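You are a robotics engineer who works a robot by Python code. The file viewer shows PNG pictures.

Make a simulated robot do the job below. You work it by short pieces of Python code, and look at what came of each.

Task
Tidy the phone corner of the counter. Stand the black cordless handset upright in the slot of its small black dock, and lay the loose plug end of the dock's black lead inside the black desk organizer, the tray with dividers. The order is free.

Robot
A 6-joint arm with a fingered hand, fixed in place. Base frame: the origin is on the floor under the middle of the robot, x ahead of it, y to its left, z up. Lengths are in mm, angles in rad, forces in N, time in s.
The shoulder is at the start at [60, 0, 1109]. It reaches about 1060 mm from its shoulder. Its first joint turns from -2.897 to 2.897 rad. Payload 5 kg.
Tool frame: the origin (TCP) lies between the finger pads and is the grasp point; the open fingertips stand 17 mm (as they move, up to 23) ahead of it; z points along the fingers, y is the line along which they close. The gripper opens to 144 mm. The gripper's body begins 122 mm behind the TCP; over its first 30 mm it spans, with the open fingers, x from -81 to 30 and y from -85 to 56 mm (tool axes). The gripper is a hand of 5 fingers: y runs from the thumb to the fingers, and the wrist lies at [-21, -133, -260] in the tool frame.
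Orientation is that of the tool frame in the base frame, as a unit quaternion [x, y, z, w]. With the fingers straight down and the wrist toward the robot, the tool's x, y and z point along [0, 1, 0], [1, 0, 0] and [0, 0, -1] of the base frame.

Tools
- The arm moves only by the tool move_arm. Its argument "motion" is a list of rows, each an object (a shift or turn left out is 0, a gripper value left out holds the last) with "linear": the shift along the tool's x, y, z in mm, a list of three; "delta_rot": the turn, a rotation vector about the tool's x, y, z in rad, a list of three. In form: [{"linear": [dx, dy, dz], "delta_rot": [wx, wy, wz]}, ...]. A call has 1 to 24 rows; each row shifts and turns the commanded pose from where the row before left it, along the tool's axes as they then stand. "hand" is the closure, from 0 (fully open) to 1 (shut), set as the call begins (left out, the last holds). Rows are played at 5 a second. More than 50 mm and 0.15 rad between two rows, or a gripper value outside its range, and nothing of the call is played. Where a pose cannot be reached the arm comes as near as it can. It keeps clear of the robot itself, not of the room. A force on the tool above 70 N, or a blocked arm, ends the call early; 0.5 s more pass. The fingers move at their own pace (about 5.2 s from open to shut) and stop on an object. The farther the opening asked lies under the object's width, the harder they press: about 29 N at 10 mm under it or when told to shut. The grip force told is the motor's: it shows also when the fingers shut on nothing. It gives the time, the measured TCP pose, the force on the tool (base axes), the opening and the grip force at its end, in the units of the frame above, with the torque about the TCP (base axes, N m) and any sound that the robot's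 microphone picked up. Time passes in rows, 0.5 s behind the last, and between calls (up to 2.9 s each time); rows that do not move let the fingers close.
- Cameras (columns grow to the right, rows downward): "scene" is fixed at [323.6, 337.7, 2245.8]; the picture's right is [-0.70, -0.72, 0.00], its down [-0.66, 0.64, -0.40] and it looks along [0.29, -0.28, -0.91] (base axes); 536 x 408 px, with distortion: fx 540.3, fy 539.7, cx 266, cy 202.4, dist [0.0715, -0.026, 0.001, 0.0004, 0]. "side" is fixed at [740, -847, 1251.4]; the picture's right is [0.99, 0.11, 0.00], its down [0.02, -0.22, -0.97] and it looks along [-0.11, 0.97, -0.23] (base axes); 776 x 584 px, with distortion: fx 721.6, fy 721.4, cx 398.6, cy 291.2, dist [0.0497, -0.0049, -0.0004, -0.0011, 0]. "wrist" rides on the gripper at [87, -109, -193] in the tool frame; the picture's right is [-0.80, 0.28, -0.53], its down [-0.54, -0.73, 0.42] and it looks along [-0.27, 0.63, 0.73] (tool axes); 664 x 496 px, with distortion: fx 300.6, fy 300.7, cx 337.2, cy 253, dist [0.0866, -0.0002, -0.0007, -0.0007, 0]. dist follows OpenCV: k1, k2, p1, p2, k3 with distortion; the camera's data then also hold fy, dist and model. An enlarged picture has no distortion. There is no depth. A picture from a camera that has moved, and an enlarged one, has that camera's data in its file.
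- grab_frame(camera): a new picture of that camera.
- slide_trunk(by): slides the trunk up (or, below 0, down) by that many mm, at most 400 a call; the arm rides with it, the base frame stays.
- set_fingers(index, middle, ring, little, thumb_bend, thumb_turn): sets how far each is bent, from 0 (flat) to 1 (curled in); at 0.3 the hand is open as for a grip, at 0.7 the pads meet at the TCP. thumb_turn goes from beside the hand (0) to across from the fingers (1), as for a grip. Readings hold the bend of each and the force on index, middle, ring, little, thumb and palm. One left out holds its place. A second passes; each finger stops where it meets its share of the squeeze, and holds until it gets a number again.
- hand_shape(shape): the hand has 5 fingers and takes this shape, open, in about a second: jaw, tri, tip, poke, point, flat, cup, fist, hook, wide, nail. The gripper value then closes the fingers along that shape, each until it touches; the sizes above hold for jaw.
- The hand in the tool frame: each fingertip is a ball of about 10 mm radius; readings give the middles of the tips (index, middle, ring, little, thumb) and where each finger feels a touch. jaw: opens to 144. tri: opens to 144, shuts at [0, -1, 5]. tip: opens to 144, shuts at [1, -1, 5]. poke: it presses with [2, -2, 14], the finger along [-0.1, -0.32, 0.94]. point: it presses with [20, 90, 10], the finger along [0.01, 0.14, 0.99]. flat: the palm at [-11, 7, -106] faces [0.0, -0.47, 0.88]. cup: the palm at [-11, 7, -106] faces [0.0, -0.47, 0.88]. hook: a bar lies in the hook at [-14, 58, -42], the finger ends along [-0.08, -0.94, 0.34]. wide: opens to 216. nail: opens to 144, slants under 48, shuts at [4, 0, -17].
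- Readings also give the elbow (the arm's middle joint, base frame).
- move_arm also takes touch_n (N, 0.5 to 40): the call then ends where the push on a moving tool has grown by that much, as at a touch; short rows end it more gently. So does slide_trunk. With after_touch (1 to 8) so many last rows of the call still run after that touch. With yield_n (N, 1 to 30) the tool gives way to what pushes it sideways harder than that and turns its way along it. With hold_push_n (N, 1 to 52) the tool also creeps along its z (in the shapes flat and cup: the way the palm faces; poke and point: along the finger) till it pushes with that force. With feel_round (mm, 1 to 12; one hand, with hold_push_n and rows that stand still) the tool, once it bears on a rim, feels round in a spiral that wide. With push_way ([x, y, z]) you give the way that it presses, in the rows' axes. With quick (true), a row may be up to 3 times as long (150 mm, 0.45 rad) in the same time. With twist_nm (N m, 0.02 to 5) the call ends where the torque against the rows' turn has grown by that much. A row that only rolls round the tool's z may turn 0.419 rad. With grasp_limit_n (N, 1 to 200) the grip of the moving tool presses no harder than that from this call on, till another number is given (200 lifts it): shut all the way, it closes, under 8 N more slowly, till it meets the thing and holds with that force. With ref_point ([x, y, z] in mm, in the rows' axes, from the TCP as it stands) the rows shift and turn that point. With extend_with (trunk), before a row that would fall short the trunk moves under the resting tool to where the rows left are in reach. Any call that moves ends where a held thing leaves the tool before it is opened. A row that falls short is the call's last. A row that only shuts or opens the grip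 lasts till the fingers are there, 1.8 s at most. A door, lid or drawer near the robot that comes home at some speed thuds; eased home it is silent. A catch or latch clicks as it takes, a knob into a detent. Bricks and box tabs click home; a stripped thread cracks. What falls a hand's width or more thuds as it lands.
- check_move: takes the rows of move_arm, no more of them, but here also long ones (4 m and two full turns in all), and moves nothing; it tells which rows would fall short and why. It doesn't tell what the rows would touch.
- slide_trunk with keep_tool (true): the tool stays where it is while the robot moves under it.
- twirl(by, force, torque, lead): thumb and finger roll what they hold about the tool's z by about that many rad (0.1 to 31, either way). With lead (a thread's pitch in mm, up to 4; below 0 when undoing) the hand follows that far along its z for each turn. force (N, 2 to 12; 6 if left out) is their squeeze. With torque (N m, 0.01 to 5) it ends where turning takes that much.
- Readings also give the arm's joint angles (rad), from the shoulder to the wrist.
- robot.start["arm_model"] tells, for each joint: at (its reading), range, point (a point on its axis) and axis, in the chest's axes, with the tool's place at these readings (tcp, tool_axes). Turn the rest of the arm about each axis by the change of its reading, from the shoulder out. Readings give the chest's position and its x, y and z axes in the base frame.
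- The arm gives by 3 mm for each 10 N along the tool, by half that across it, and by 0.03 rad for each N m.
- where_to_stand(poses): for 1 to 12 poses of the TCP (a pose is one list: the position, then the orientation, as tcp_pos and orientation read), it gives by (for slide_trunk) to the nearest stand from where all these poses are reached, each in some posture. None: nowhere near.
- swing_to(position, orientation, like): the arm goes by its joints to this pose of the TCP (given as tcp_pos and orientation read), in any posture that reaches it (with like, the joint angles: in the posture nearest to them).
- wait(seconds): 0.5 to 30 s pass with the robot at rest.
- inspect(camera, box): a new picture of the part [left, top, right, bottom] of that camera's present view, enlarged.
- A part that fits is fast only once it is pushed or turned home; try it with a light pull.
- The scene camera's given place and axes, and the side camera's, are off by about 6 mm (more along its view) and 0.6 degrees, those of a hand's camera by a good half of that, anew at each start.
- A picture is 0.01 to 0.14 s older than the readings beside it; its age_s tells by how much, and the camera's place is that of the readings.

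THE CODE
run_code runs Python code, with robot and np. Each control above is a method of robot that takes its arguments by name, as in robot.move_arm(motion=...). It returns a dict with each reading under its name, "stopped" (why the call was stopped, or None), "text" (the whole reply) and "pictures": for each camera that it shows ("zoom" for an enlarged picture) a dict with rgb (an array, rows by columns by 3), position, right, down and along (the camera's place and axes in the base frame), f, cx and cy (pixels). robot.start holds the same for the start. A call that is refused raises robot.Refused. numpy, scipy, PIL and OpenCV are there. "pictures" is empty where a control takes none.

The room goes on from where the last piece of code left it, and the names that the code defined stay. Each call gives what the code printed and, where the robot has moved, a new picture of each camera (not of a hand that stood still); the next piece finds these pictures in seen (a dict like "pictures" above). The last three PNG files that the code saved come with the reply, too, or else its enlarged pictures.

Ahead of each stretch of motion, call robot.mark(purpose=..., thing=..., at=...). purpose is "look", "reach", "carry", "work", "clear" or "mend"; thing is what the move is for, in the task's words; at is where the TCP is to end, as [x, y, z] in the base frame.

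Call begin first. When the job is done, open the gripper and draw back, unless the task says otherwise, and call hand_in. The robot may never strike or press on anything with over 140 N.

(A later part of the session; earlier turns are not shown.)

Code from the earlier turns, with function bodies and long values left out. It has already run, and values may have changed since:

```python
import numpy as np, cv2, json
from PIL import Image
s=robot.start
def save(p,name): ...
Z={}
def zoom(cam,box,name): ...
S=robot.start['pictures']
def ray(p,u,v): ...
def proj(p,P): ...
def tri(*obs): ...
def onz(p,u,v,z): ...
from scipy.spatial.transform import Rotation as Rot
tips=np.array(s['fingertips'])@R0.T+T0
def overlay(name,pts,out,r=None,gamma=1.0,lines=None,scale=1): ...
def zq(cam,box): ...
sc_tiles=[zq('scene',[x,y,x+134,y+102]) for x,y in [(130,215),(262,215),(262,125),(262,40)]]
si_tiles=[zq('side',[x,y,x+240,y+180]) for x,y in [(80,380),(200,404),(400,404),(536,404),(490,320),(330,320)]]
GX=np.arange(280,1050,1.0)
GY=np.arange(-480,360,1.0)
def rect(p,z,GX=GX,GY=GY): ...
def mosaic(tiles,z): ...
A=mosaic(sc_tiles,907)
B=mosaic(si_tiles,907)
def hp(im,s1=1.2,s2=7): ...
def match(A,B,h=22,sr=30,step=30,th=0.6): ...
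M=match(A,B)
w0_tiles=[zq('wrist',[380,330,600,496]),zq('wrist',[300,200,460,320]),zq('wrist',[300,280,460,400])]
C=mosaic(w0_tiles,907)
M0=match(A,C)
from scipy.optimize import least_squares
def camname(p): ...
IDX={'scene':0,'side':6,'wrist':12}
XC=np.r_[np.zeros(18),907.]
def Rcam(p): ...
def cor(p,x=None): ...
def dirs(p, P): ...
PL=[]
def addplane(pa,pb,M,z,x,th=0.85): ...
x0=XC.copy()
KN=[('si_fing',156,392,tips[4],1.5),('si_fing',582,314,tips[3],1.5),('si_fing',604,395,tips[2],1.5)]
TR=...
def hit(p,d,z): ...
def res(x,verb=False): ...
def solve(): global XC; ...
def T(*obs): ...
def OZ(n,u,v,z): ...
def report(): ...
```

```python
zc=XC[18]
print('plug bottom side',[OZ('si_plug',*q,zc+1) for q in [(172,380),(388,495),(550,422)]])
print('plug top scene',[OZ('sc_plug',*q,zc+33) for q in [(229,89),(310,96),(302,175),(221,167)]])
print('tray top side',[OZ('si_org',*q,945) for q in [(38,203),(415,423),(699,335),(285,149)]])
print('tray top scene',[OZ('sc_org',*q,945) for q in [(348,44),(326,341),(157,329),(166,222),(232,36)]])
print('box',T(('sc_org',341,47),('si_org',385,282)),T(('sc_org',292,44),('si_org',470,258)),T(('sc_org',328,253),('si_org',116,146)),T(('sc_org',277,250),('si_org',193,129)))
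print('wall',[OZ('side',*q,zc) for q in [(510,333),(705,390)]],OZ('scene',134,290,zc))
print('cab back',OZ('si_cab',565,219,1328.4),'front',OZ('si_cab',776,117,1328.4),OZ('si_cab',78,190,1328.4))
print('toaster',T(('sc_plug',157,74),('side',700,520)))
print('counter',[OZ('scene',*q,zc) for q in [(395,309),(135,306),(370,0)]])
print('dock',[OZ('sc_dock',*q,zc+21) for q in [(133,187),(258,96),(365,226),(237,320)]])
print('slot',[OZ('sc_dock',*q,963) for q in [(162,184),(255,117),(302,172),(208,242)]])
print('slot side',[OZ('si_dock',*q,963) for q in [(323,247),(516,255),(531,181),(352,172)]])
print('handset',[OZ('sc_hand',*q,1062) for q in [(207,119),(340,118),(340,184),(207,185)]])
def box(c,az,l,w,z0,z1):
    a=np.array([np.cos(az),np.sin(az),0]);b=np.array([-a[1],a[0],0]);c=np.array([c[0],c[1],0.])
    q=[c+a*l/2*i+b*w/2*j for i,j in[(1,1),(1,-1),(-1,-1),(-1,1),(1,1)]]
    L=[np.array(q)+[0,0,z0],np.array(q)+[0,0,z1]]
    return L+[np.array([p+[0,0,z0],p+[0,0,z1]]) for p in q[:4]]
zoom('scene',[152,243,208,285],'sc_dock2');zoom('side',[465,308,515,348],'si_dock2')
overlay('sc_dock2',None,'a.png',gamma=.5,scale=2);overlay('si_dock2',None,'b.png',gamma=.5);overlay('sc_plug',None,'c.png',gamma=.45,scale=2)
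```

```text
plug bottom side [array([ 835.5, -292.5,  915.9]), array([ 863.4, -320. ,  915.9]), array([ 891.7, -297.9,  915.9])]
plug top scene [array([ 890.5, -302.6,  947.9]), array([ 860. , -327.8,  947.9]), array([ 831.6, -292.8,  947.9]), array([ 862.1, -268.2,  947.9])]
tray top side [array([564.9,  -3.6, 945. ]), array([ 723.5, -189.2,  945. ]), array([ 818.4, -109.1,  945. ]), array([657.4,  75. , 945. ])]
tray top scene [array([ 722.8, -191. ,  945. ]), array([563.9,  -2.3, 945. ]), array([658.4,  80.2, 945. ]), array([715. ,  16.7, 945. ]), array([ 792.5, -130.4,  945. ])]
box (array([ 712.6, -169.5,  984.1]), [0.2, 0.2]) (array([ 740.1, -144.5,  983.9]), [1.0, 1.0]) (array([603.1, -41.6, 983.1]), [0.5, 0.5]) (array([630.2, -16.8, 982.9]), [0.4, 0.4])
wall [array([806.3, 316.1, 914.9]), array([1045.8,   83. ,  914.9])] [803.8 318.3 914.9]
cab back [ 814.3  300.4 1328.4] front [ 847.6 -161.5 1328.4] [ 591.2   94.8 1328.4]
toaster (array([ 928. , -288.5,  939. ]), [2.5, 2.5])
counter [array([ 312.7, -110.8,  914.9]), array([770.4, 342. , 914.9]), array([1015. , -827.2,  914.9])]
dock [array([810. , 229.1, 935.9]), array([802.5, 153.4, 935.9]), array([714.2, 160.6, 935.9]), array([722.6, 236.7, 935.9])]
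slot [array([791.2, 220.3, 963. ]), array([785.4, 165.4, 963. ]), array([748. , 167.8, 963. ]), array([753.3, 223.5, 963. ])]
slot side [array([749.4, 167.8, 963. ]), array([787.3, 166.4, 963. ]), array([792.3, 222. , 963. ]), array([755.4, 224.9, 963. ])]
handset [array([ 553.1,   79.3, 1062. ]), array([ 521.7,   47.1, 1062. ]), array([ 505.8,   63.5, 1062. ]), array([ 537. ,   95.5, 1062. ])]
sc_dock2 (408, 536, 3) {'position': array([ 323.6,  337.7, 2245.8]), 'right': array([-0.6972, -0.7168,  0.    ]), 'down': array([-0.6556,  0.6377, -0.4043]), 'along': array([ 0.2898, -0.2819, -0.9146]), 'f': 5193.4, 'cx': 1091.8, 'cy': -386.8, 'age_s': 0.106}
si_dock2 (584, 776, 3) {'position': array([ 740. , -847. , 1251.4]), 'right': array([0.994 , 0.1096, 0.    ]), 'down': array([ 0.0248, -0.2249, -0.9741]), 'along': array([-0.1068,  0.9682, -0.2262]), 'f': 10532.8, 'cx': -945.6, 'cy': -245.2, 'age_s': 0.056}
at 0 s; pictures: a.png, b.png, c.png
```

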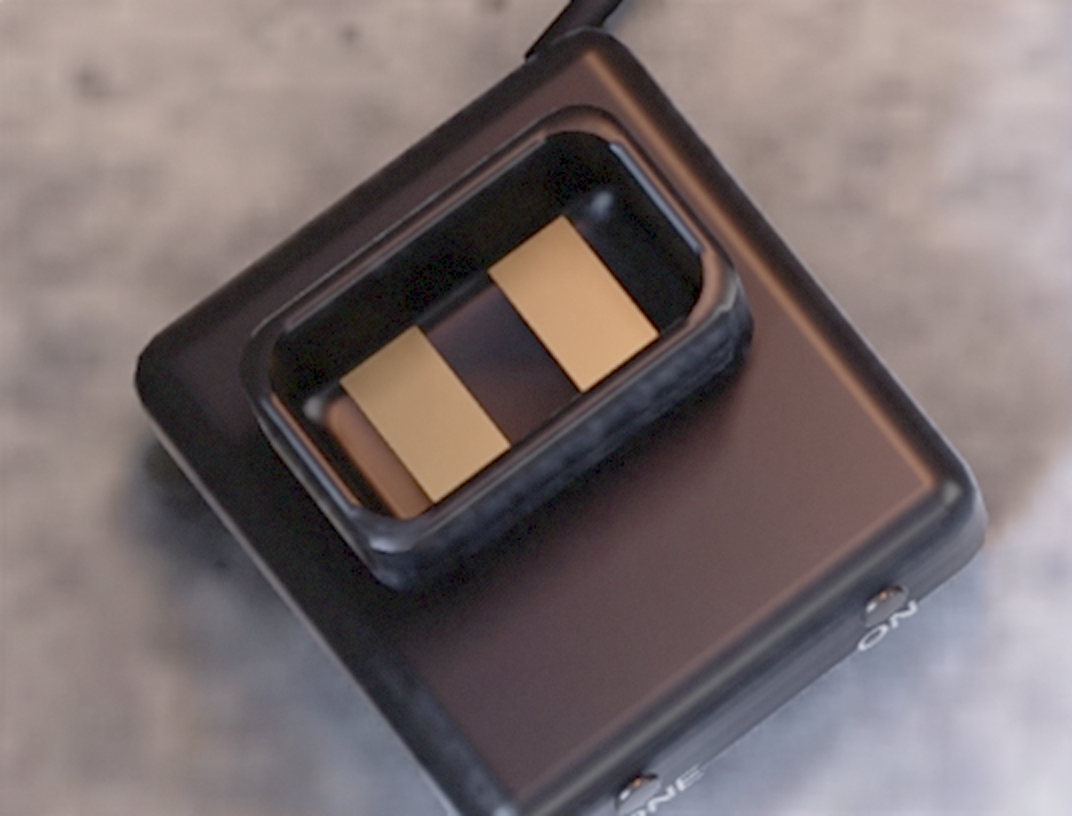

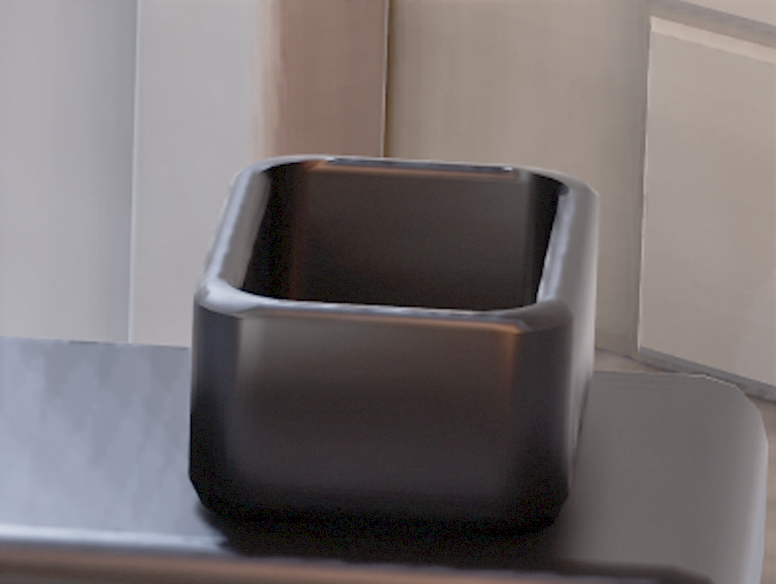

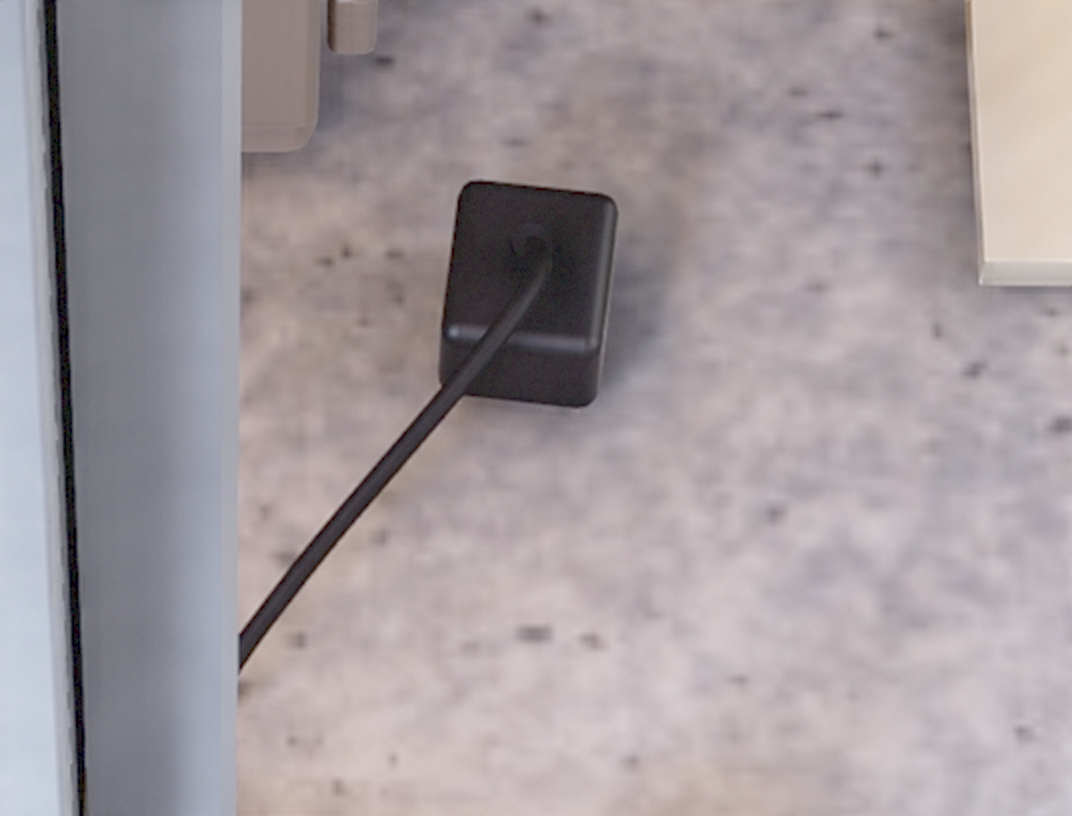

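```python
AM=s['arm_model'];Q0=np.array(AM['at']);AP=np.array(AM['point']);AX=np.array(AM['axis']);RG=np.array(AM['range'])
CH=np.array(s['chest position']);CA=np.array(s['chest axes']).T
def fk(q,ch=None):
    ch=CH if ch is None else ch
    R=np.eye(3);t=np.zeros(3);pts=[];axs=[]
    for i in range(7):
        pts.append(R@AP[i]+t);axs.append(R@AX[i])
        if i==2: continue
        Ri=Rot.from_rotvec(AX[i]/np.linalg.norm(AX[i])*(q[i]-Q0[i])).as_matrix()
        t=R@(AP[i]-Ri@AP[i])+t;R=R@Ri
    return CA@(R@np.array(AM['tcp'])+t)+ch,CA@R@np.array(AM['tool_axes']).T,np.array(pts)@CA.T+ch,np.array(axs)@CA.T
J6=[0,1,3,4,5,6]
def ik(P,R,q,ch=None,n=60):
    q=np.array(q,float)
    for _ in range(n):
        p,r,pts,axs=fk(q,ch)
        e=np.r_[(P-p)/300,Rot.from_matrix(R@r.T).as_rotvec()]
        J=np.array([np.r_[np.cross(axs[i],p-pts[i])/300,axs[i]] for i in J6]).T
        if np.linalg.norm(e)<1e-4: break
        d=np.linalg.solve(J.T@J+1e-4*np.eye(6),J.T@e);d*=min(1,.3/np.abs(d).max())
        q[J6]+=d;q=np.clip(q,RG[:,0],RG[:,1])
    return q,np.linalg.norm(e),np.linalg.svd(J)[1][-1]
print(fk(s['joint angles'])[0],fk(s['joint angles'])[2])
p,r,pts,axs=fk(Q0);print('joints in tool',((pts-p)@r).round(1),(axs@r).round(3))
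rad=np.radians
def Rdown(azy,tilt=0):  # y horizontal at azimuth azy; tilt: z leans toward the left of y (x rises)
    y=np.array([np.cos(azy),np.sin(azy),0]);l=np.array([-y[1],y[0],0])
    z=l*np.sin(tilt)+np.array([0,0,-np.cos(tilt)]);return np.c_[np.cross(y,z),y,z]
CC=np.array([591,96,0.]);U=np.array([.707,-.707,0]);V=np.array([.707,.707,0])
def uvz(P):
    P=np.atleast_2d(P);return np.c_[(P-CC)@U,(P-CC)@V,P[:,2]]
def show(n,P,R,q=Q0,ch=None):
    q,e,sv=ik(np.array(P,float),R,q,ch);pts=fk(q,ch)[2]
    print(n,q.round(2),'err %.3f sv %.2f'%(e,sv),'uvz j5,j6,j7',uvz(pts[4:]).round(0).tolist());return q
q=show('plug',[861,-297,936],Rdown(rad(-50)))
q=show('plug t-15',[861,-297,936],Rdown(rad(-50),rad(-15)))
q=show('tray',[735,-45,940],Rdown(rad(-50)),q)
for t in(0,30,45,60,75):
    qq=q.copy()
    for az in np.linspace(-50,46,6): qq=ik(np.array([530,71,1040.]),Rdown(rad(az),rad(t)),qq)[0]
    qq=show('pickF %d'%t,[530,71,1040],Rdown(rad(46),rad(t)),qq)
    for k in np.linspace(0,1,8): qq=ik(np.array([530,71,1100.])*(1-k)+k*np.array([770,195,1100]),Rdown(rad(46-141*k),rad(t)),qq)[0]
    qq=show('place %d'%t,[770,195,1100],Rdown(rad(-95),rad(t)),qq)
```

```text
[ 434.36087032  343.28812484 1177.93364936] [[  59.04858      -0.58854     936.2833    ]
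 [  59.10008677   -0.59968494 1107.98352   ]
 [  50.65080314  -11.78504884 1213.08119752]
 [  54.24237014   -7.05700686 1463.78241014]
 [ 135.67498831  101.53361299 1481.89282442]
 [ 301.13637135  321.95178245 1438.2109163 ]
 [ 343.21578663  321.9393773  1382.29529345]]
joints in tool [[-344.4 -375.6  241.4]
 [-344.3 -375.6   69.7]
 [-355.4 -384.   -35.4]
 [-350.3 -380.2 -286.1]
 [-241.7 -298.8 -304.1]
 [ -21.3 -133.3 -260.2]
 [ -21.3  -91.2 -204.3]] [[-0.001  0.     1.   ]
 [ 0.6   -0.8    0.   ]
 [ 0.     0.     0.   ]
 [ 0.6   -0.8    0.   ]
 [ 0.79   0.593  0.157]
 [ 0.619 -0.183  0.764]
 [ 0.     0.602  0.799]]
plug [ 0.29  1.03  0.    0.79 -0.72  0.96  0.56] err 0.000 sv 0.18 uvz j5,j6,j7 [[96.0, -225.0, 1264.0], [334.0, -97.0, 1196.0], [376.0, -100.0, 1140.0]]
plug t-15 [ 0.22  1.3   0.    0.31 -1.    1.4   0.3 ] err 0.076 sv 0.06 uvz j5,j6,j7 [[99.0, -183.0, 1201.0], [334.0, -33.0, 1192.0], [374.0, -50.0, 1138.0]]
tray [-0.08  0.53  0.    1.63 -1.03  0.87  1.26] err 0.000 sv 0.30 uvz j5,j6,j7 [[-85.0, -184.0, 1354.0], [67.0, -7.0, 1200.0], [109.0, -11.0, 1144.0]]
pickF 0 [ 0.1  -0.06  0.    2.13  0.5   0.91 -1.6 ] err 0.000 sv 0.33 uvz j5,j6,j7 [[-191.0, -349.0, 1435.0], [-2.0, -194.0, 1300.0], [-3.0, -152.0, 1244.0]]
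place 0 [-0.44  1.17  0.    0.15 -1.55  2.62  0.94] err 0.272 sv 0.06 uvz j5,j6,j7 [[-153.0, -13.0, 1281.0], [-61.0, 241.0, 1350.0], [-39.0, 219.0, 1288.0]]
pickF 30 [ 0.26  0.27  0.    1.86  0.44  1.48 -1.7 ] err 0.000 sv 0.43 uvz j5,j6,j7 [[-79.0, -311.0, 1402.0], [125.0, -191.0, 1255.0], [97.0, -150.0, 1206.0]]
place 30 [-0.54  0.7   0.    1.06 -1.36  1.77  1.95] err 0.000 sv 0.24 uvz j5,j6,j7 [[-211.0, -62.0, 1367.0], [-143.0, 203.0, 1315.0], [-94.0, 189.0, 1266.0]]
pickF 45 [ 0.3   0.44  0.    1.74 -1.69 -1.73  2.48] err 0.000 sv 0.41 uvz j5,j6,j7 [[-27.0, -297.0, 1368.0], [176.0, -191.0, 1209.0], [136.0, -149.0, 1169.0]]
place 45 [-0.58  0.6   0.    1.34 -1.48  1.55  2.41] err 0.000 sv 0.31 uvz j5,j6,j7 [[-234.0, -85.0, 1369.0], [-182.0, 171.0, 1269.0], [-124.0, 164.0, 1229.0]]
pickF 60 [ 0.33  0.61  0.    1.64 -1.5  -1.97  2.68] err 0.000 sv 0.39 uvz j5,j6,j7 [[17.0, -286.0, 1325.0], [213.0, -190.0, 1152.0], [164.0, -149.0, 1124.0]]
place 60 [-0.62  0.57  0.    1.52  2.3  -1.48  0.54] err 0.000 sv 0.36 uvz j5,j6,j7 [[-249.0, -91.0, 1352.0], [-210.0, 147.0, 1212.0], [-146.0, 146.0, 1184.0]]
pickF 75 [ 0.35  0.76  0.    1.56 -1.28 -2.2   2.91] err 0.000 sv 0.35 uvz j5,j6,j7 [[49.0, -276.0, 1277.0], [234.0, -190.0, 1087.0], [179.0, -148.0, 1072.0]]
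place 75 [-0.64  0.62  0.    1.62  2.08 -1.55  0.94] err 0.000 sv 0.39 uvz j5,j6,j7 [[-256.0, -82.0, 1321.0], [-226.0, 134.0, 1147.0], [-157.0, 136.0, 1132.0]]
at 0 s; pictures: none, as the robot has not moved
```

```python
robot.mark(purpose='reach',thing='plug end of the lead',at=[861,-297,940])
r=robot.hand_shape(shape='tri');print(r['text']);last=r
zoom('side',[200,20,380,190],'si_tri')
p=robot.grab_frame(camera='wrist')['pictures']['wrist'];Z['w_tri']=p;save(p,'w.png')
zoom('side',[120,0,380,190],'si_tri2')
print('handle',T(('scene',103,354),('wrist0',276,165)),uvz(T(('scene',103,354),('wrist0',276,165))[0]))
```

```text
time_s: 0.9
tcp_pos: [437.1, 345.4, 1178.0]
orientation: [0.707, 0.707, -0.001, 0.0]
force: [0.1, -0.6, -0.2]
torque: [0.0, -0.01, -0.02]
gripper_width: 143.6
grip_force: 0.0
shape: tri
bend: [0.3, 0.3, 0.93, 0.93, 0.31, 0.97]
finger forces: [0.0, 0.0, 0.1, 0.1, 0.0, 0.1]
fingertips: [[11.9, 80.8, 5.1], [-12.2, 81.7, 6.0], [-36.1, -11.1, -72.8], [-52.3, -11.9, -81.0], [0.1, -82.7, 2.6]]
joint angles: [-0.927, -0.131, 0.0, 1.857, -0.93, 1.258, 0.773]
elbow: [56.4, -6.3, 1465.0]
trunk travel left (down, up): [-518.0, 72.0]
chest position: [-0.6, 0.7, 1107.7]
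chest axes: [[1.0, 0.0, -0.0002], [0.0, 1.0, -0.0011], [0.0002, 0.0011, 1.0]]
si_tri (584, 776, 3) {'position': array([ 740. , -847. , 1251.4]), 'right': array([0.994 , 0.1096, 0.    ]), 'down': array([ 0.0248, -0.2249, -0.9741]), 'along': array([-0.1068,  0.9682, -0.2262]), 'f': 2496.5, 'cx': 761.2, 'cy': 931.7, 'age_s': 0.089}
si_tri2 (584, 776, 3) {'position': array([ 740. , -847. , 1251.4]), 'right': array([0.994 , 0.1096, 0.    ]), 'down': array([ 0.0248, -0.2249, -0.9741]), 'along': array([-0.1068,  0.9682, -0.2262]), 'f': 2173.3, 'cx': 831.1, 'cy': 877.7, 'age_s': 0.089}
handle (array([ 700.6,  457. , 1023.1]), [0.1, 0.1]) [[-177.7398  332.7142 1023.1   ]]
at 1 s; pictures: scene, wrist, side, si_tri.png, w.png, si_tri2.png
```

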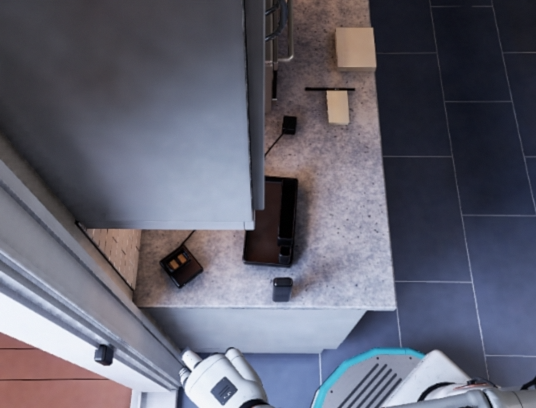

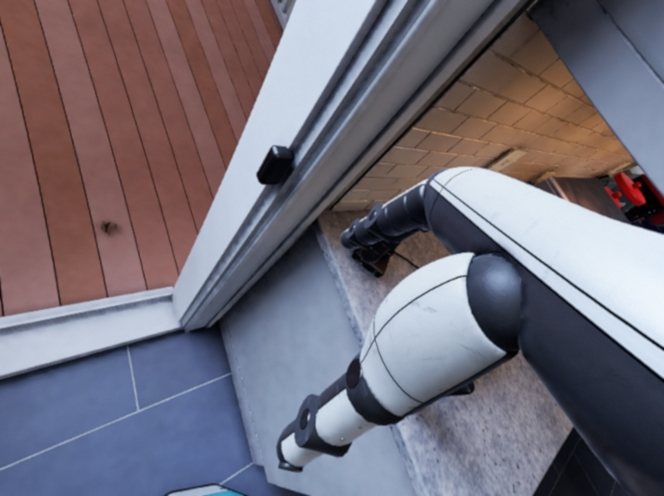

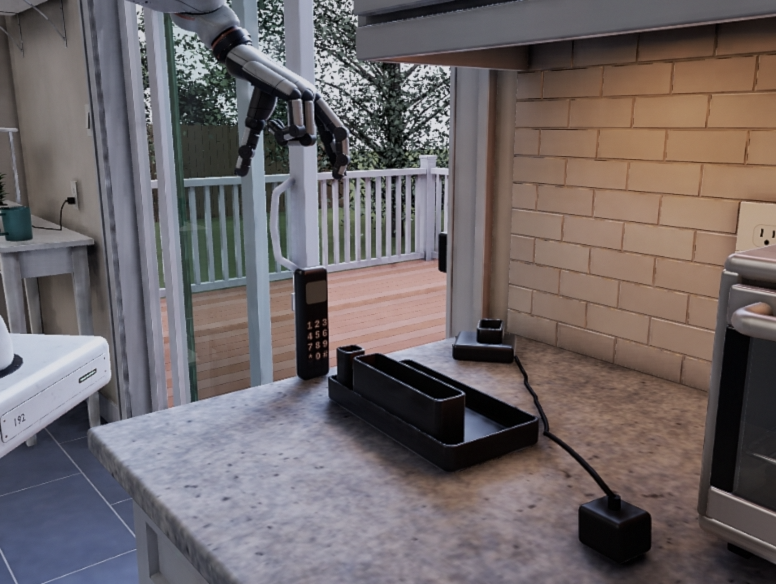

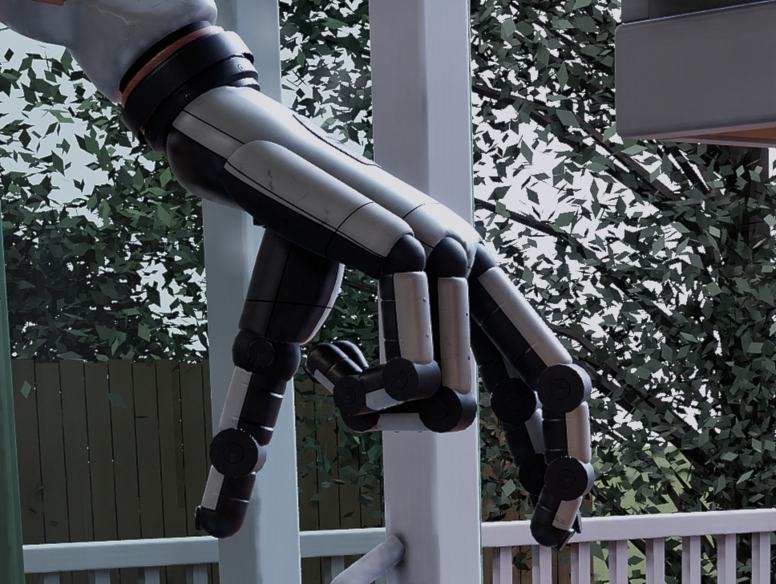

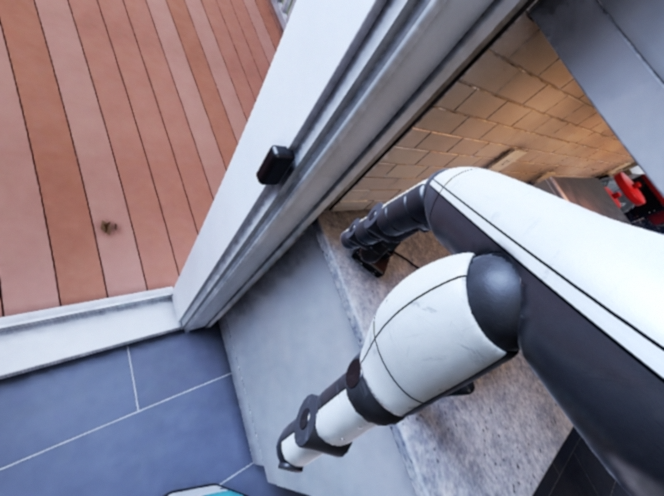

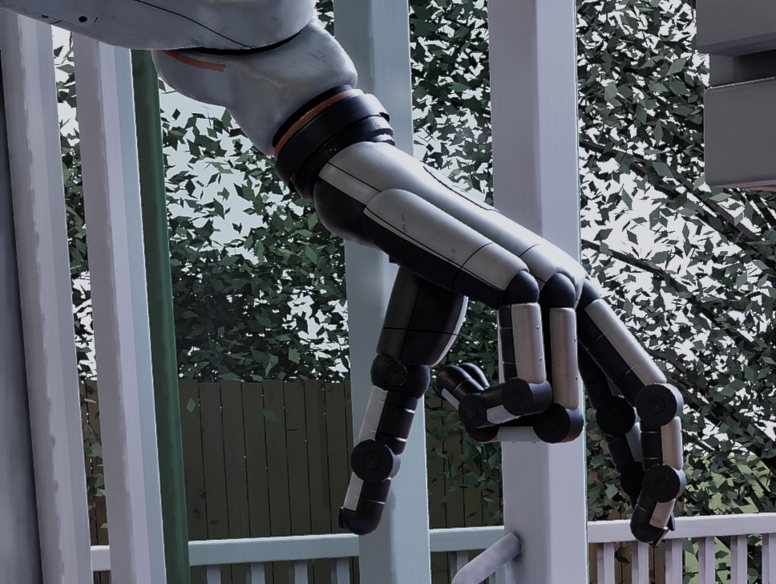

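```python
zoom('scene',[235,20,355,140],'sc_toast');zoom('side',[600,230,776,400],'si_toast');zoom('scene',[300,300,536,408],'sc_arm')
```

```text
sc_toast (408, 536, 3) {'position': array([ 323.6,  337.7, 2245.8]), 'right': array([-0.6972, -0.7168,  0.    ]), 'down': array([-0.6556,  0.6377, -0.4043]), 'along': array([ 0.2898, -0.2819, -0.9146]), 'f': 1853.6, 'cx': 168.8, 'cy': 622.0, 'age_s': 0.073}
si_toast (584, 776, 3) {'position': array([ 740. , -847. , 1251.4]), 'right': array([0.994 , 0.1096, 0.    ]), 'down': array([ 0.0248, -0.2249, -0.9741]), 'along': array([-0.1068,  0.9682, -0.2262]), 'f': 2485.7, 'cx': -576.2, 'cy': 210.0, 'age_s': 0.089}
sc_arm (408, 536, 3) {'position': array([ 323.6,  337.7, 2245.8]), 'right': array([-0.6972, -0.7168,  0.    ]), 'down': array([-0.6556,  0.6377, -0.4043]), 'along': array([ 0.2898, -0.2819, -0.9146]), 'f': 1251.3, 'cx': -78.0, 'cy': -65.3, 'age_s': 0.073}
at 1 s; pictures: sc_toast.png, si_toast.png, sc_arm.png
```

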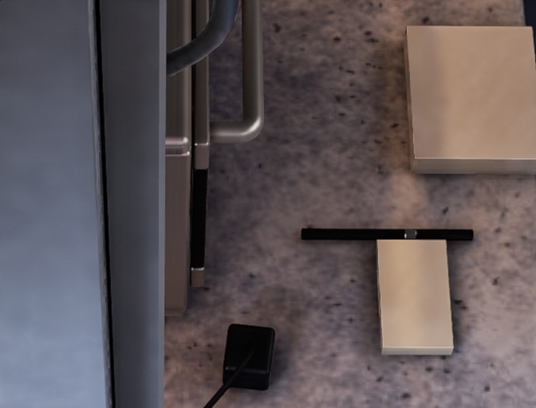

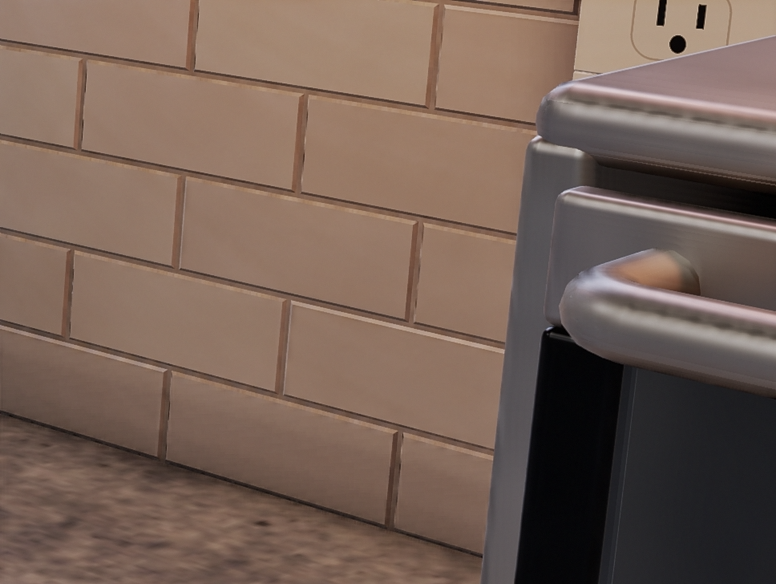

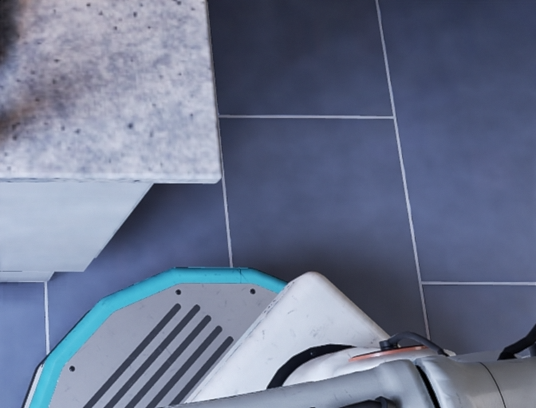

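```python
for n,o in [('handle corner',T(('sc_toast',251,129),('si_toast',598,310))),('top corner',T(('sc_toast',188,143),('si_toast',553,100))),('door corner',T(('sc_toast',208,146),('si_toast',560,195)))]:
    print(n,o,uvz(o[0]).round())
print('plug',uvz(np.array([861,-297,940.])), 'pad',uvz(OZ('sc_toast',381,348,930)), 'door edge',uvz(OZ('sc_org',231,150,1380)))
from scipy.spatial.transform import Slerp
from scipy.interpolate import CubicSpline,PchipInterpolator
def obox(c,az,l,w,z0,z1): return (np.array([c[0],c[1],(z0+z1)/2]),Rot.from_euler('z',az).as_matrix(),np.array([l,w,z1-z0])/2)
def ubox(u0,u1,v0,v1,z0,z1): return obox(CC+U*(u0+u1)/2+V*(v0+v1)/2,rad(-45),u1-u0,v1-v0,z0,z1)
TA=np.array([np.cos(rad(-49.6)),np.sin(rad(-49.6))]);TN=np.array([-TA[1],TA[0]])
OB={'cab':ubox(0,1500,-5,310,1328,2200),'wall':ubox(-800,1500,295,500,0,2400),'counter':ubox(-50,1500,-345,310,0,915),
    'toaster':ubox(510,950,-48,300,915,1165),'thandle':ubox(522,900,-88,-40,1110,1135),
    'handset':obox([529.5,71.2],rad(45.7),45,26,915,1068),'tray':obox([691,-56],rad(-49.6),247,125,915,945),
    'tbox':obox([671.5,-93],rad(-49.6),169,38,915,984),'cup':obox([595.4,-7.1],rad(-49.6),29,29,915,984),'dock':obox([762,195],rad(-5),89,77,915,939),'slot':obox([770,195],rad(-5),38,56,915,964)}
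HS=np.array([[87,-109,-193,30],[50,-100,-195,25],[-21,-70,-175,42],[-21,-45,-150,45],[0,-10,-125,30],[-50,-10,-125,30],[12,30,-100,20],[-20,30,-100,20],[-62,20,-105,18],[-38,38,-53,13],[-58,25,-66,13],[-36,5,-52,11],[-54,0,-62,11],[5,-45,-100,24],[2,-60,-65,16]],float)
def spheres(P,R,q,w,ch=None):
    pts=fk(q,ch)[2];h=w/2+10
    F=[[12,h,5.5,10],[-12,h,5.5,10],[0,-h,3,10],[12,h*.8+24,-20,12],[-12,h*.8+24,-20,12],[12,h*.5+40,-52,13],[-12,h*.5+50,-55,13],[0,-h*.75-15,-28,13]]
    H=np.r_[HS,F];out=[np.r_[P+R@a[:3],a[3]] for a in H];nm=['h%d'%i for i in range(len(HS))]+['f%d'%i for i in range(len(F))]
    for (a,b,r0,r1,n) in[(3,4,65,60,'el'),(4,5,55,52,'fore'),(5,6,52,45,'wr')]:
        for k in np.linspace(0,1,7): out.append(np.r_[pts[a]*(1-k)+pts[b]*k,r0*(1-k)+r1*k]);nm.append(n)
    return np.array(out),nm
def clear(sp,nm,skip=()):
    o={}
    for k,(c,R,h) in OB.items():
        if k in skip: continue
        d=np.abs((sp[:,:3]-c)@R)-h;dist=np.linalg.norm(np.maximum(d,0),axis=1)+np.minimum(d.max(1),0)-sp[:,3]
        o[k]=(round(dist.min()),nm[dist.argmin()])
    return o
def audit(path,q,w,ch=None,skip=(),verb=True,extra=None):
    best={};q=np.array(q,float)
    for i,(P,R) in enumerate(path):
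        q1,e,sv=ik(P,R,q,ch);dq=np.abs(q1-q).max();q=q1;sp,nm=spheres(P,R,q,w,ch)
        if extra is not None: sp=np.r_[sp,[np.r_[P+R@a[:3],a[3]] for a in extra]];nm=nm+['held']*len(extra)
        c=clear(sp,nm,skip);k=min(c,key=lambda k:c[k][0])
        if verb: print(i,P.round(),q.round(2),'e%.3f sv%.2f dq%.2f'%(e,sv,dq),k,c[k])
        for k in c:
            if k not in best or c[k][0]<best[k][0]: best[k]=c[k]+(i,)
    print({k:v for k,v in best.items() if v[0]<90});return q
def mkpath(way,n=None,ds=44,da=0.125,ease=True):
    Ps=np.array([w[0] for w in way],float);Rs=Rot.from_matrix([w[1] for w in way])
    seg=[max(np.linalg.norm(Ps[i+1]-Ps[i])/ds,(Rs[i+1]*Rs[i].inv()).magnitude()/da) for i in range(len(way)-1)]
    t=np.r_[0,np.cumsum(seg)];f=PchipInterpolator(t,Ps);sl=Slerp(t,Rs)
    tt=np.linspace(0,t[-1],400);pp=f(tt);rr=sl(tt)
    L=np.r_[0,np.cumsum(np.maximum(np.linalg.norm(np.diff(pp,axis=0),axis=1)/ds,(rr[1:]*rr[:-1].inv()).magnitude()/da))]
    if n is None: n=int(np.ceil(L[-1]+(1.6 if ease else 0)))
    wts=np.ones(n)
    if ease and n>=4: wts[[0,-1]]=.4;wts[[1,-2]]=.8
    ti=np.clip(np.interp(np.cumsum(wts)/wts.sum()*L[-1],L,tt),0,t[-1])
    return [(f(x),sl(x).as_matrix()) for x in ti]
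def rows(path,start):
    P,R=start;out=[]
    for P1,R1 in path:
        out.append({'linear':(R.T@(P1-P)).round(3).tolist(),'delta_rot':Rot.from_matrix(R.T@R1).as_rotvec().round(5).tolist()});P,R=P1,R1
    return out
def pose(r): return np.array(r['tcp_pos'],float),Rot.from_quat(r['orientation']).as_matrix()
CMD=pose(last)
Rp=Rdown(rad(-50.5),rad(-4))
PLUG=np.array([860.5,-296.5,938.]);Pg=PLUG-Rp@np.array([0,-0.5,5])
path=mkpath([CMD,([440,130,1140],Rdown(rad(-22))),([490,-90,1090],Rdown(rad(-40))),([660,-245,1045],Rdown(rad(-48),rad(-2))),(Pg+np.r_[-TA*25-TN*10,62],Rp)])
q=audit(path,last['joint angles'],90)
path2=mkpath([path[-1],(Pg+[0,0,32],Rp),(Pg,Rp)],ds=15)
q=audit(path2,q,76)
print(robot.check_move(motion=rows(path,CMD)+rows([path2[-1]],path[-1]))['text'])
```

```text
handle corner (array([ 922.9, -351.6, 1124.8]), [0.2, 0.2]) [[ 551.  -82. 1125.]]
top corner (array([ 930.4, -291.1, 1155.4]), [0.5, 0.5]) [[ 514.  -34. 1155.]]
door corner (array([ 927.6, -309.5, 1138.3]), [0.6, 0.6]) [[ 525.  -49. 1138.]]
plug [[468.741 -86.961 940.   ]] pad [[ 481.8205 -198.4549  930.    ]] door edge [[  15.7661  -18.0285 1380.    ]]
0 [ 437.  328. 1175.] [-0.91 -0.15  0.    1.89 -0.93  1.26  0.78] e0.000 sv0.40 dq0.03 wall (171, 'f5')
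1 [ 437.  294. 1170.] [-0.86 -0.21  0.    1.95 -0.94  1.26  0.81] e0.000 sv0.40 dq0.07 cab (183, 'h8')
2 [ 438.  252. 1163.] [-0.81 -0.28  0.    2.03 -0.95  1.26  0.83] e0.000 sv0.39 dq0.08 handset (158, 'f1')
3 [ 438.  210. 1155.] [-0.74 -0.34  0.    2.1  -0.95  1.26  0.84] e0.000 sv0.38 dq0.07 handset (119, 'f1')
4 [ 439.  167. 1147.] [-0.65 -0.39  0.    2.16 -0.95  1.25  0.84] e0.000 sv0.36 dq0.08 handset (88, 'f1')
5 [ 440.  125. 1139.] [-0.56 -0.44  0.    2.22 -0.94  1.22  0.84] e0.000 sv0.35 dq0.09 handset (63, 'f1')
6 [ 444.   83. 1130.] [-0.45 -0.47  0.    2.26 -0.91  1.17  0.81] e0.000 sv0.33 dq0.11 handset (48, 'f0')
7 [ 450.   42. 1121.] [-0.32 -0.48  0.    2.29 -0.88  1.11  0.78] e0.000 sv0.31 dq0.13 handset (45, 'f0')
8 [ 460.    1. 1112.] [-0.19 -0.47  0.    2.3  -0.84  1.04  0.74] e0.000 sv0.30 dq0.13 handset (66, 'f0')
9 [ 471.  -39. 1103.] [-0.07 -0.43  0.    2.3  -0.8   0.96  0.72] e0.000 sv0.29 dq0.12 handset (101, 'f2')
10 [ 485.  -79. 1093.] [ 0.04 -0.37  0.    2.28 -0.78  0.9   0.72] e0.000 sv0.28 dq0.11 cab (113, 'h0')
11 [ 504. -116. 1083.] [ 0.13 -0.28  0.    2.23 -0.76  0.83  0.7 ] e0.000 sv0.27 dq0.09 cab (109, 'h0')
12 [ 530. -150. 1075.] [ 0.2  -0.18  0.    2.16 -0.74  0.78  0.68] e0.000 sv0.27 dq0.10 cab (111, 'h0')
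13 [ 559. -180. 1068.] [ 0.25 -0.07  0.    2.07 -0.74  0.75  0.68] e0.000 sv0.27 dq0.11 cab (112, 'h0')
14 [ 592. -207. 1060.] [ 0.28  0.05  0.    1.96 -0.74  0.74  0.68] e0.000 sv0.27 dq0.12 cab (109, 'h0')
15 [ 628. -230. 1053.] [ 0.29  0.17  0.    1.83 -0.75  0.75  0.68] e0.000 sv0.28 dq0.13 cab (104, 'h0')
16 [ 666. -247. 1044.] [ 0.3   0.3   0.    1.69 -0.77  0.79  0.69] e0.000 sv0.29 dq0.14 tbox (94, 'f2')
17 [ 705. -261. 1034.] [ 0.29  0.42  0.    1.54 -0.78  0.83  0.67] e0.000 sv0.29 dq0.16 tbox (71, 'f2')
18 [ 746. -272. 1025.] [ 0.29  0.56  0.    1.36 -0.78  0.89  0.64] e0.000 sv0.29 dq0.18 tbox (62, 'f2')
19 [ 787. -280. 1016.] [ 0.28  0.7   0.    1.15 -0.79  0.97  0.59] e0.000 sv0.26 dq0.21 thandle (59, 'f5')
20 [ 820. -284. 1009.] [ 0.27  0.83  0.    0.95 -0.8   1.06  0.53] e0.000 sv0.22 dq0.20 toaster (37, 'f5')
21 [ 837. -284. 1005.] [ 0.26  0.91  0.    0.82 -0.81  1.12  0.5 ] e0.000 sv0.19 dq0.12 toaster (25, 'f5')
{'cab': (49, 'fore', 21), 'counter': (74, 'f0', 21), 'toaster': (25, 'f5', 21), 'thandle': (28, 'h6', 21), 'handset': (45, 'f0', 7), 'tray': (78, 'f2', 18), 'tbox': (62, 'f2', 18)}
0 [ 841. -286. 1002.] [ 0.26  0.93  0.    0.79 -0.81  1.13  0.49] e0.000 sv0.18 dq0.03 toaster (22, 'h6')
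1 [ 849. -290.  996.] [ 0.26  0.98  0.    0.72 -0.81  1.15  0.47] e0.000 sv0.16 dq0.07 toaster (15, 'h6')
2 [ 858. -295.  986.] [ 0.27  1.04  0.    0.64 -0.81  1.17  0.44] e0.000 sv0.14 dq0.08 toaster (7, 'h6')
3 [ 861. -297.  973.] [ 0.27  1.07  0.    0.62 -0.81  1.16  0.45] e0.000 sv0.13 dq0.03 toaster (5, 'h6')
4 [ 861. -297.  959.] [ 0.27  1.07  0.    0.65 -0.81  1.13  0.48] e0.000 sv0.14 dq0.03 toaster (5, 'h6')
5 [ 861. -297.  948.] [ 0.27  1.08  0.    0.67 -0.81  1.1   0.5 ] e0.000 sv0.15 dq0.02 toaster (5, 'h6')
6 [ 861. -297.  943.] [ 0.27  1.08  0.    0.67 -0.81  1.09  0.51] e0.000 sv0.15 dq0.01 toaster (5, 'h6')
{'cab': (50, 'fore', 0), 'counter': (12, 'f0', 6), 'toaster': (5, 'h6', 3), 'thandle': (16, 'h6', 2)}
every row is in reach
fingertips at the last pose, as now bent (base frame): [[921.0, -352.0, 937.0], [903.0, -368.0, 937.0], [830.0, -309.0, 1018.0], [817.0, -317.0, 1027.0], [807.0, -233.0, 939.0]]
at 1 s; pictures: scene, wrist, side
```

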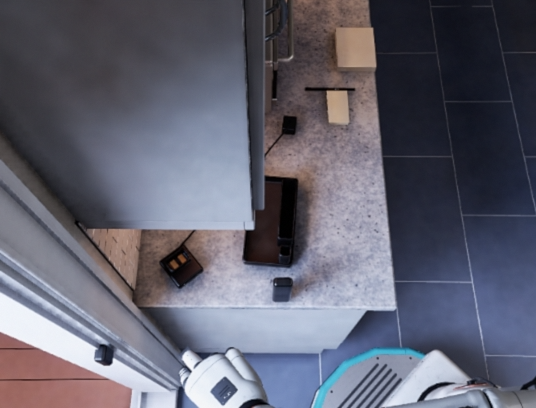

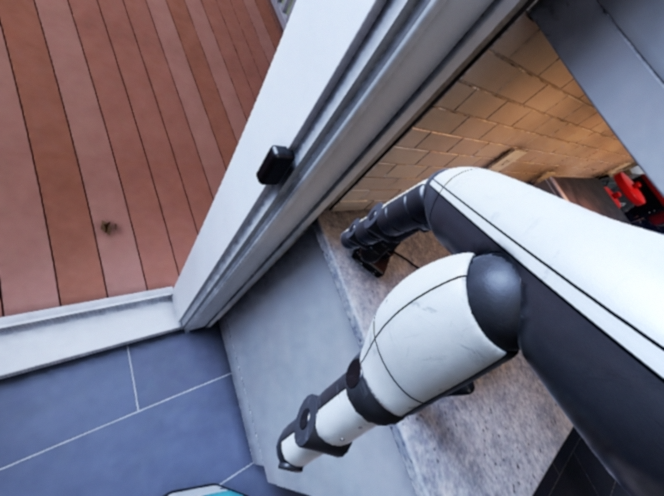

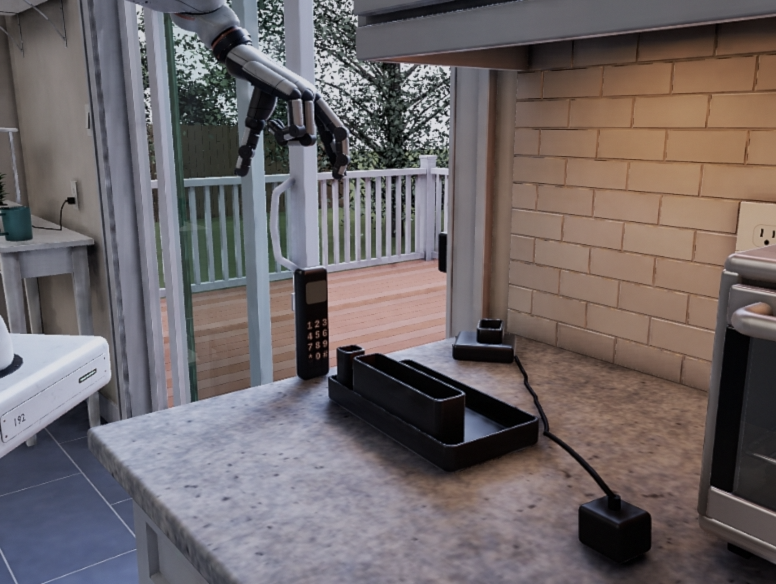

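```python
OB['toaster']=ubox(510,950,-33,300,915,1165);OB['tdoor']=ubox(524,950,-49,0,930,1142);OB['thandle']=ubox(540,900,-92,-40,1115,1135)
LOG=[]
def go(path,**kw):
    global CMD,last
    r=robot.move_arm(motion=rows(path,CMD),**kw);last=r;LOG.append(r)
    P,R=pose(r)
    print(r['text']);print('err pos',(P-path[-1][0]).round(1),'rot',Rot.from_matrix(R@path[-1][1].T).as_rotvec().round(4))
    CMD=path[-1] if not r['stopped'] else (P,R)
    return r
Rp=Rdown(rad(-50.5),0);Pg=PLUG-Rp@np.array([0,-0.5,5])
path=mkpath([CMD,([437,130,1145],Rdown(rad(-22))),([487,-90,1095],Rdown(rad(-40))),([660,-245,1045],Rdown(rad(-48))),(Pg+np.r_[-TA*12-TN*6,55],Rp)])
q=audit(path,last['joint angles'],90,verb=False)
robot.mark(purpose='reach',thing='plug end of the lead',at=Pg.round().tolist())
r=go(path,hand=0.47)
```

```text
{'cab': (66, 'fore', 21), 'counter': (68, 'f0', 21), 'toaster': (35, 'h6', 21), 'thandle': (35, 'h6', 21), 'handset': (52, 'f0', 6), 'tray': (75, 'f2', 18), 'tbox': (65, 'f2', 18), 'tdoor': (25, 'f5', 21)}
time_s: 6.4
tcp_pos: [848.9, -293.1, 996.1]
orientation: [0.941, 0.337, 0.002, -0.002]
force: [-0.2, 0.1, -0.1]
torque: [-0.02, 0.0, 0.03]
gripper_width: 75.7
grip_force: 0.1
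shape: tri
bend: [0.49, 0.49, 0.95, 0.96, 0.49, 1.0]
finger forces: [0.1, 0.0, 0.0, 0.0, 0.0, 0.0]
fingertips: [[12.1, 48.0, 5.8], [-12.1, 47.5, 6.4], [-34.9, -10.4, -77.5], [-52.0, -11.5, -86.5], [-0.1, -49.1, 4.1]]
joint angles: [0.29, 0.908, 0.0, 0.848, -0.721, 1.025, 0.522]
elbow: [353.3, -85.4, 1293.3]
joints allow a turn about the tool's z of: [0.349, -1.047]
trunk travel left (down, up): [-518.0, 72.0]
chest position: [1.7, -0.4, 1108.2]
chest axes: [[1.0, 0.0, -0.0018], [0.0, 1.0, 0.0003], [0.0018, -0.0003, 1.0]]
err pos [ 0.4 -1.5 -1.9] rot [ 0.0051 -0.0024 -0.0016]
at 6 s; pictures: scene, wrist, side
```

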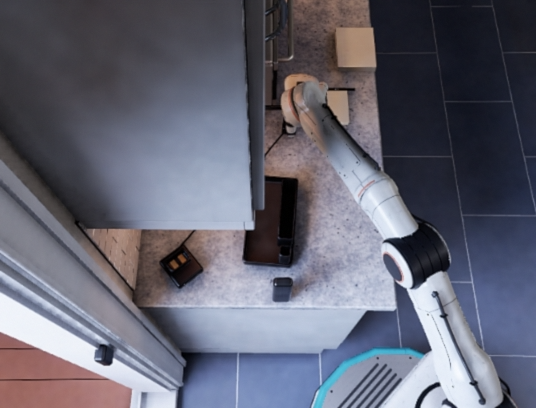

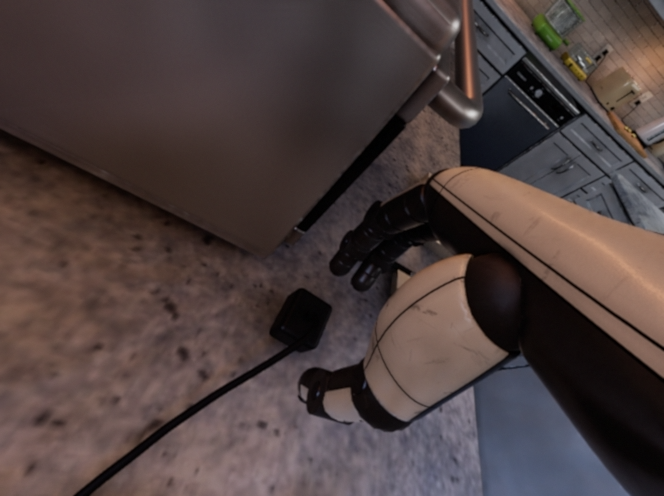

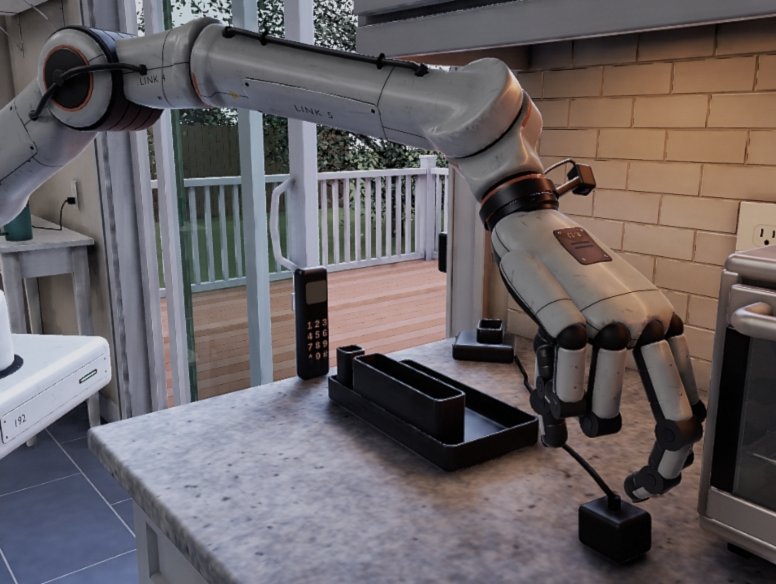

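```python
def tipsof(r):
    P,R=pose(r);return np.array(r['fingertips'])@R.T+P
def mos(tiles): return mosaic([cor(t) for t in tiles],XC[18])
def addwrist(boxes,th=0.85):
    wt=[zq('wrist',b) for b in boxes];C=mos(wt);x=XC.copy()
    for tl in(sc_tiles,si_tiles):
        Mm=match(mos(tl),C,sr=12,step=22)
        if len(Mm) and (Mm[:,4]>th).sum()>=3:
            g=Mm[Mm[:,4]>th];print(len(g),'shift',g[:,2:4].mean(0).round(2),g[:,2:4].std(0).round(2));addplane(tl[0],wt[0],Mm,x[18],x,th)
    return wt
w1=addwrist([[0,140,280,350],[0,300,260,496],[230,300,490,496]])
t1=tipsof(last)
zoom('side',[510,385,740,575],'si_p1');zoom('wrist',[230,240,430,420],'w_p1')
solve();report()
L=box([860.5,-296.5],rad(-50.5),46,40,915,950)
overlay(cor('si_p1'),t1,'a.png',10,.6,L);overlay(cor('w_p1'),t1,'b.png',10,.5,L)
```

```text
5 shift [-2.74 -3.43] [0.13 0.11]
si_p1 (584, 776, 3) {'position': array([ 740. , -847. , 1251.4]), 'right': array([0.994 , 0.1096, 0.    ]), 'down': array([ 0.0248, -0.2249, -0.9741]), 'along': array([-0.1068,  0.9682, -0.2262]), 'f': 2230.5, 'cx': -305.8, 'cy': -287.4, 'age_s': 0.057}
w_p1 (498, 664, 3) {'position': array([ 845. , -154.5, 1189.4]), 'right': array([-0.4365, -0.7272,  0.5297]), 'down': array([-0.8788,  0.2184, -0.4243]), 'along': array([ 0.1928, -0.6507, -0.7344]), 'f': 851.0, 'cx': 351.5, 'cy': 36.7, 'age_s': 0.031}
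plane 77 [0. 0.] [0.15 0.19]
plane 36 [-0.05 -0.46] [0.2  0.17]
plane 5 [0.55 0.53] [0.09 0.1 ]
known si_fing [-0.5 -0.1  1.2]
known si_fing [ 0.5  0.  -1.4]
known si_fing [1.  0.2 0.1]
tri -2.0
tri -0.1
tri 0.1
[[ 1.177  -1.0393 -7.748   0.004   0.0084  0.0089]
 [-0.2093 -4.0726 -0.568  -0.0028  0.0076 -0.0001]
 [-2.4751  0.5175  2.6447 -0.0029 -0.0006  0.0006]] 914.321365590923
sd [3.1073 2.812  2.997  0.0018 0.0023 0.0018 2.0755 1.1613 2.3186 0.0006 0.0018 0.0007 1.6307 1.2866 1.5373 0.002  0.0013 0.0015 1.1179]
handset top (array([ 528.6,   71.2, 1067. ]), [0.1, 0.1])
dock slot top (array([769.8, 194.6, 962.6]), [1.1, 1.1])
plug stub (array([ 858.4, -297.3,  959.2]), [1.0, 1.0])
cup top (array([594.4,  -7.2, 982.9]), [0.1, 0.1])
org near corner (array([ 722. , -188.8,  944.8]), [0.1, 0.1])
org far corner (array([565.4,  -4.5, 944.3]), [0.5, 0.5])
org far corner2 (array([657.2,  77.5, 942.9]), [0.9, 0.9])
cab corner (array([ 589.3,   97. , 1328.6]), [0.8, 0.8])
at 6 s; pictures: w_p1.png, a.png, b.png
```

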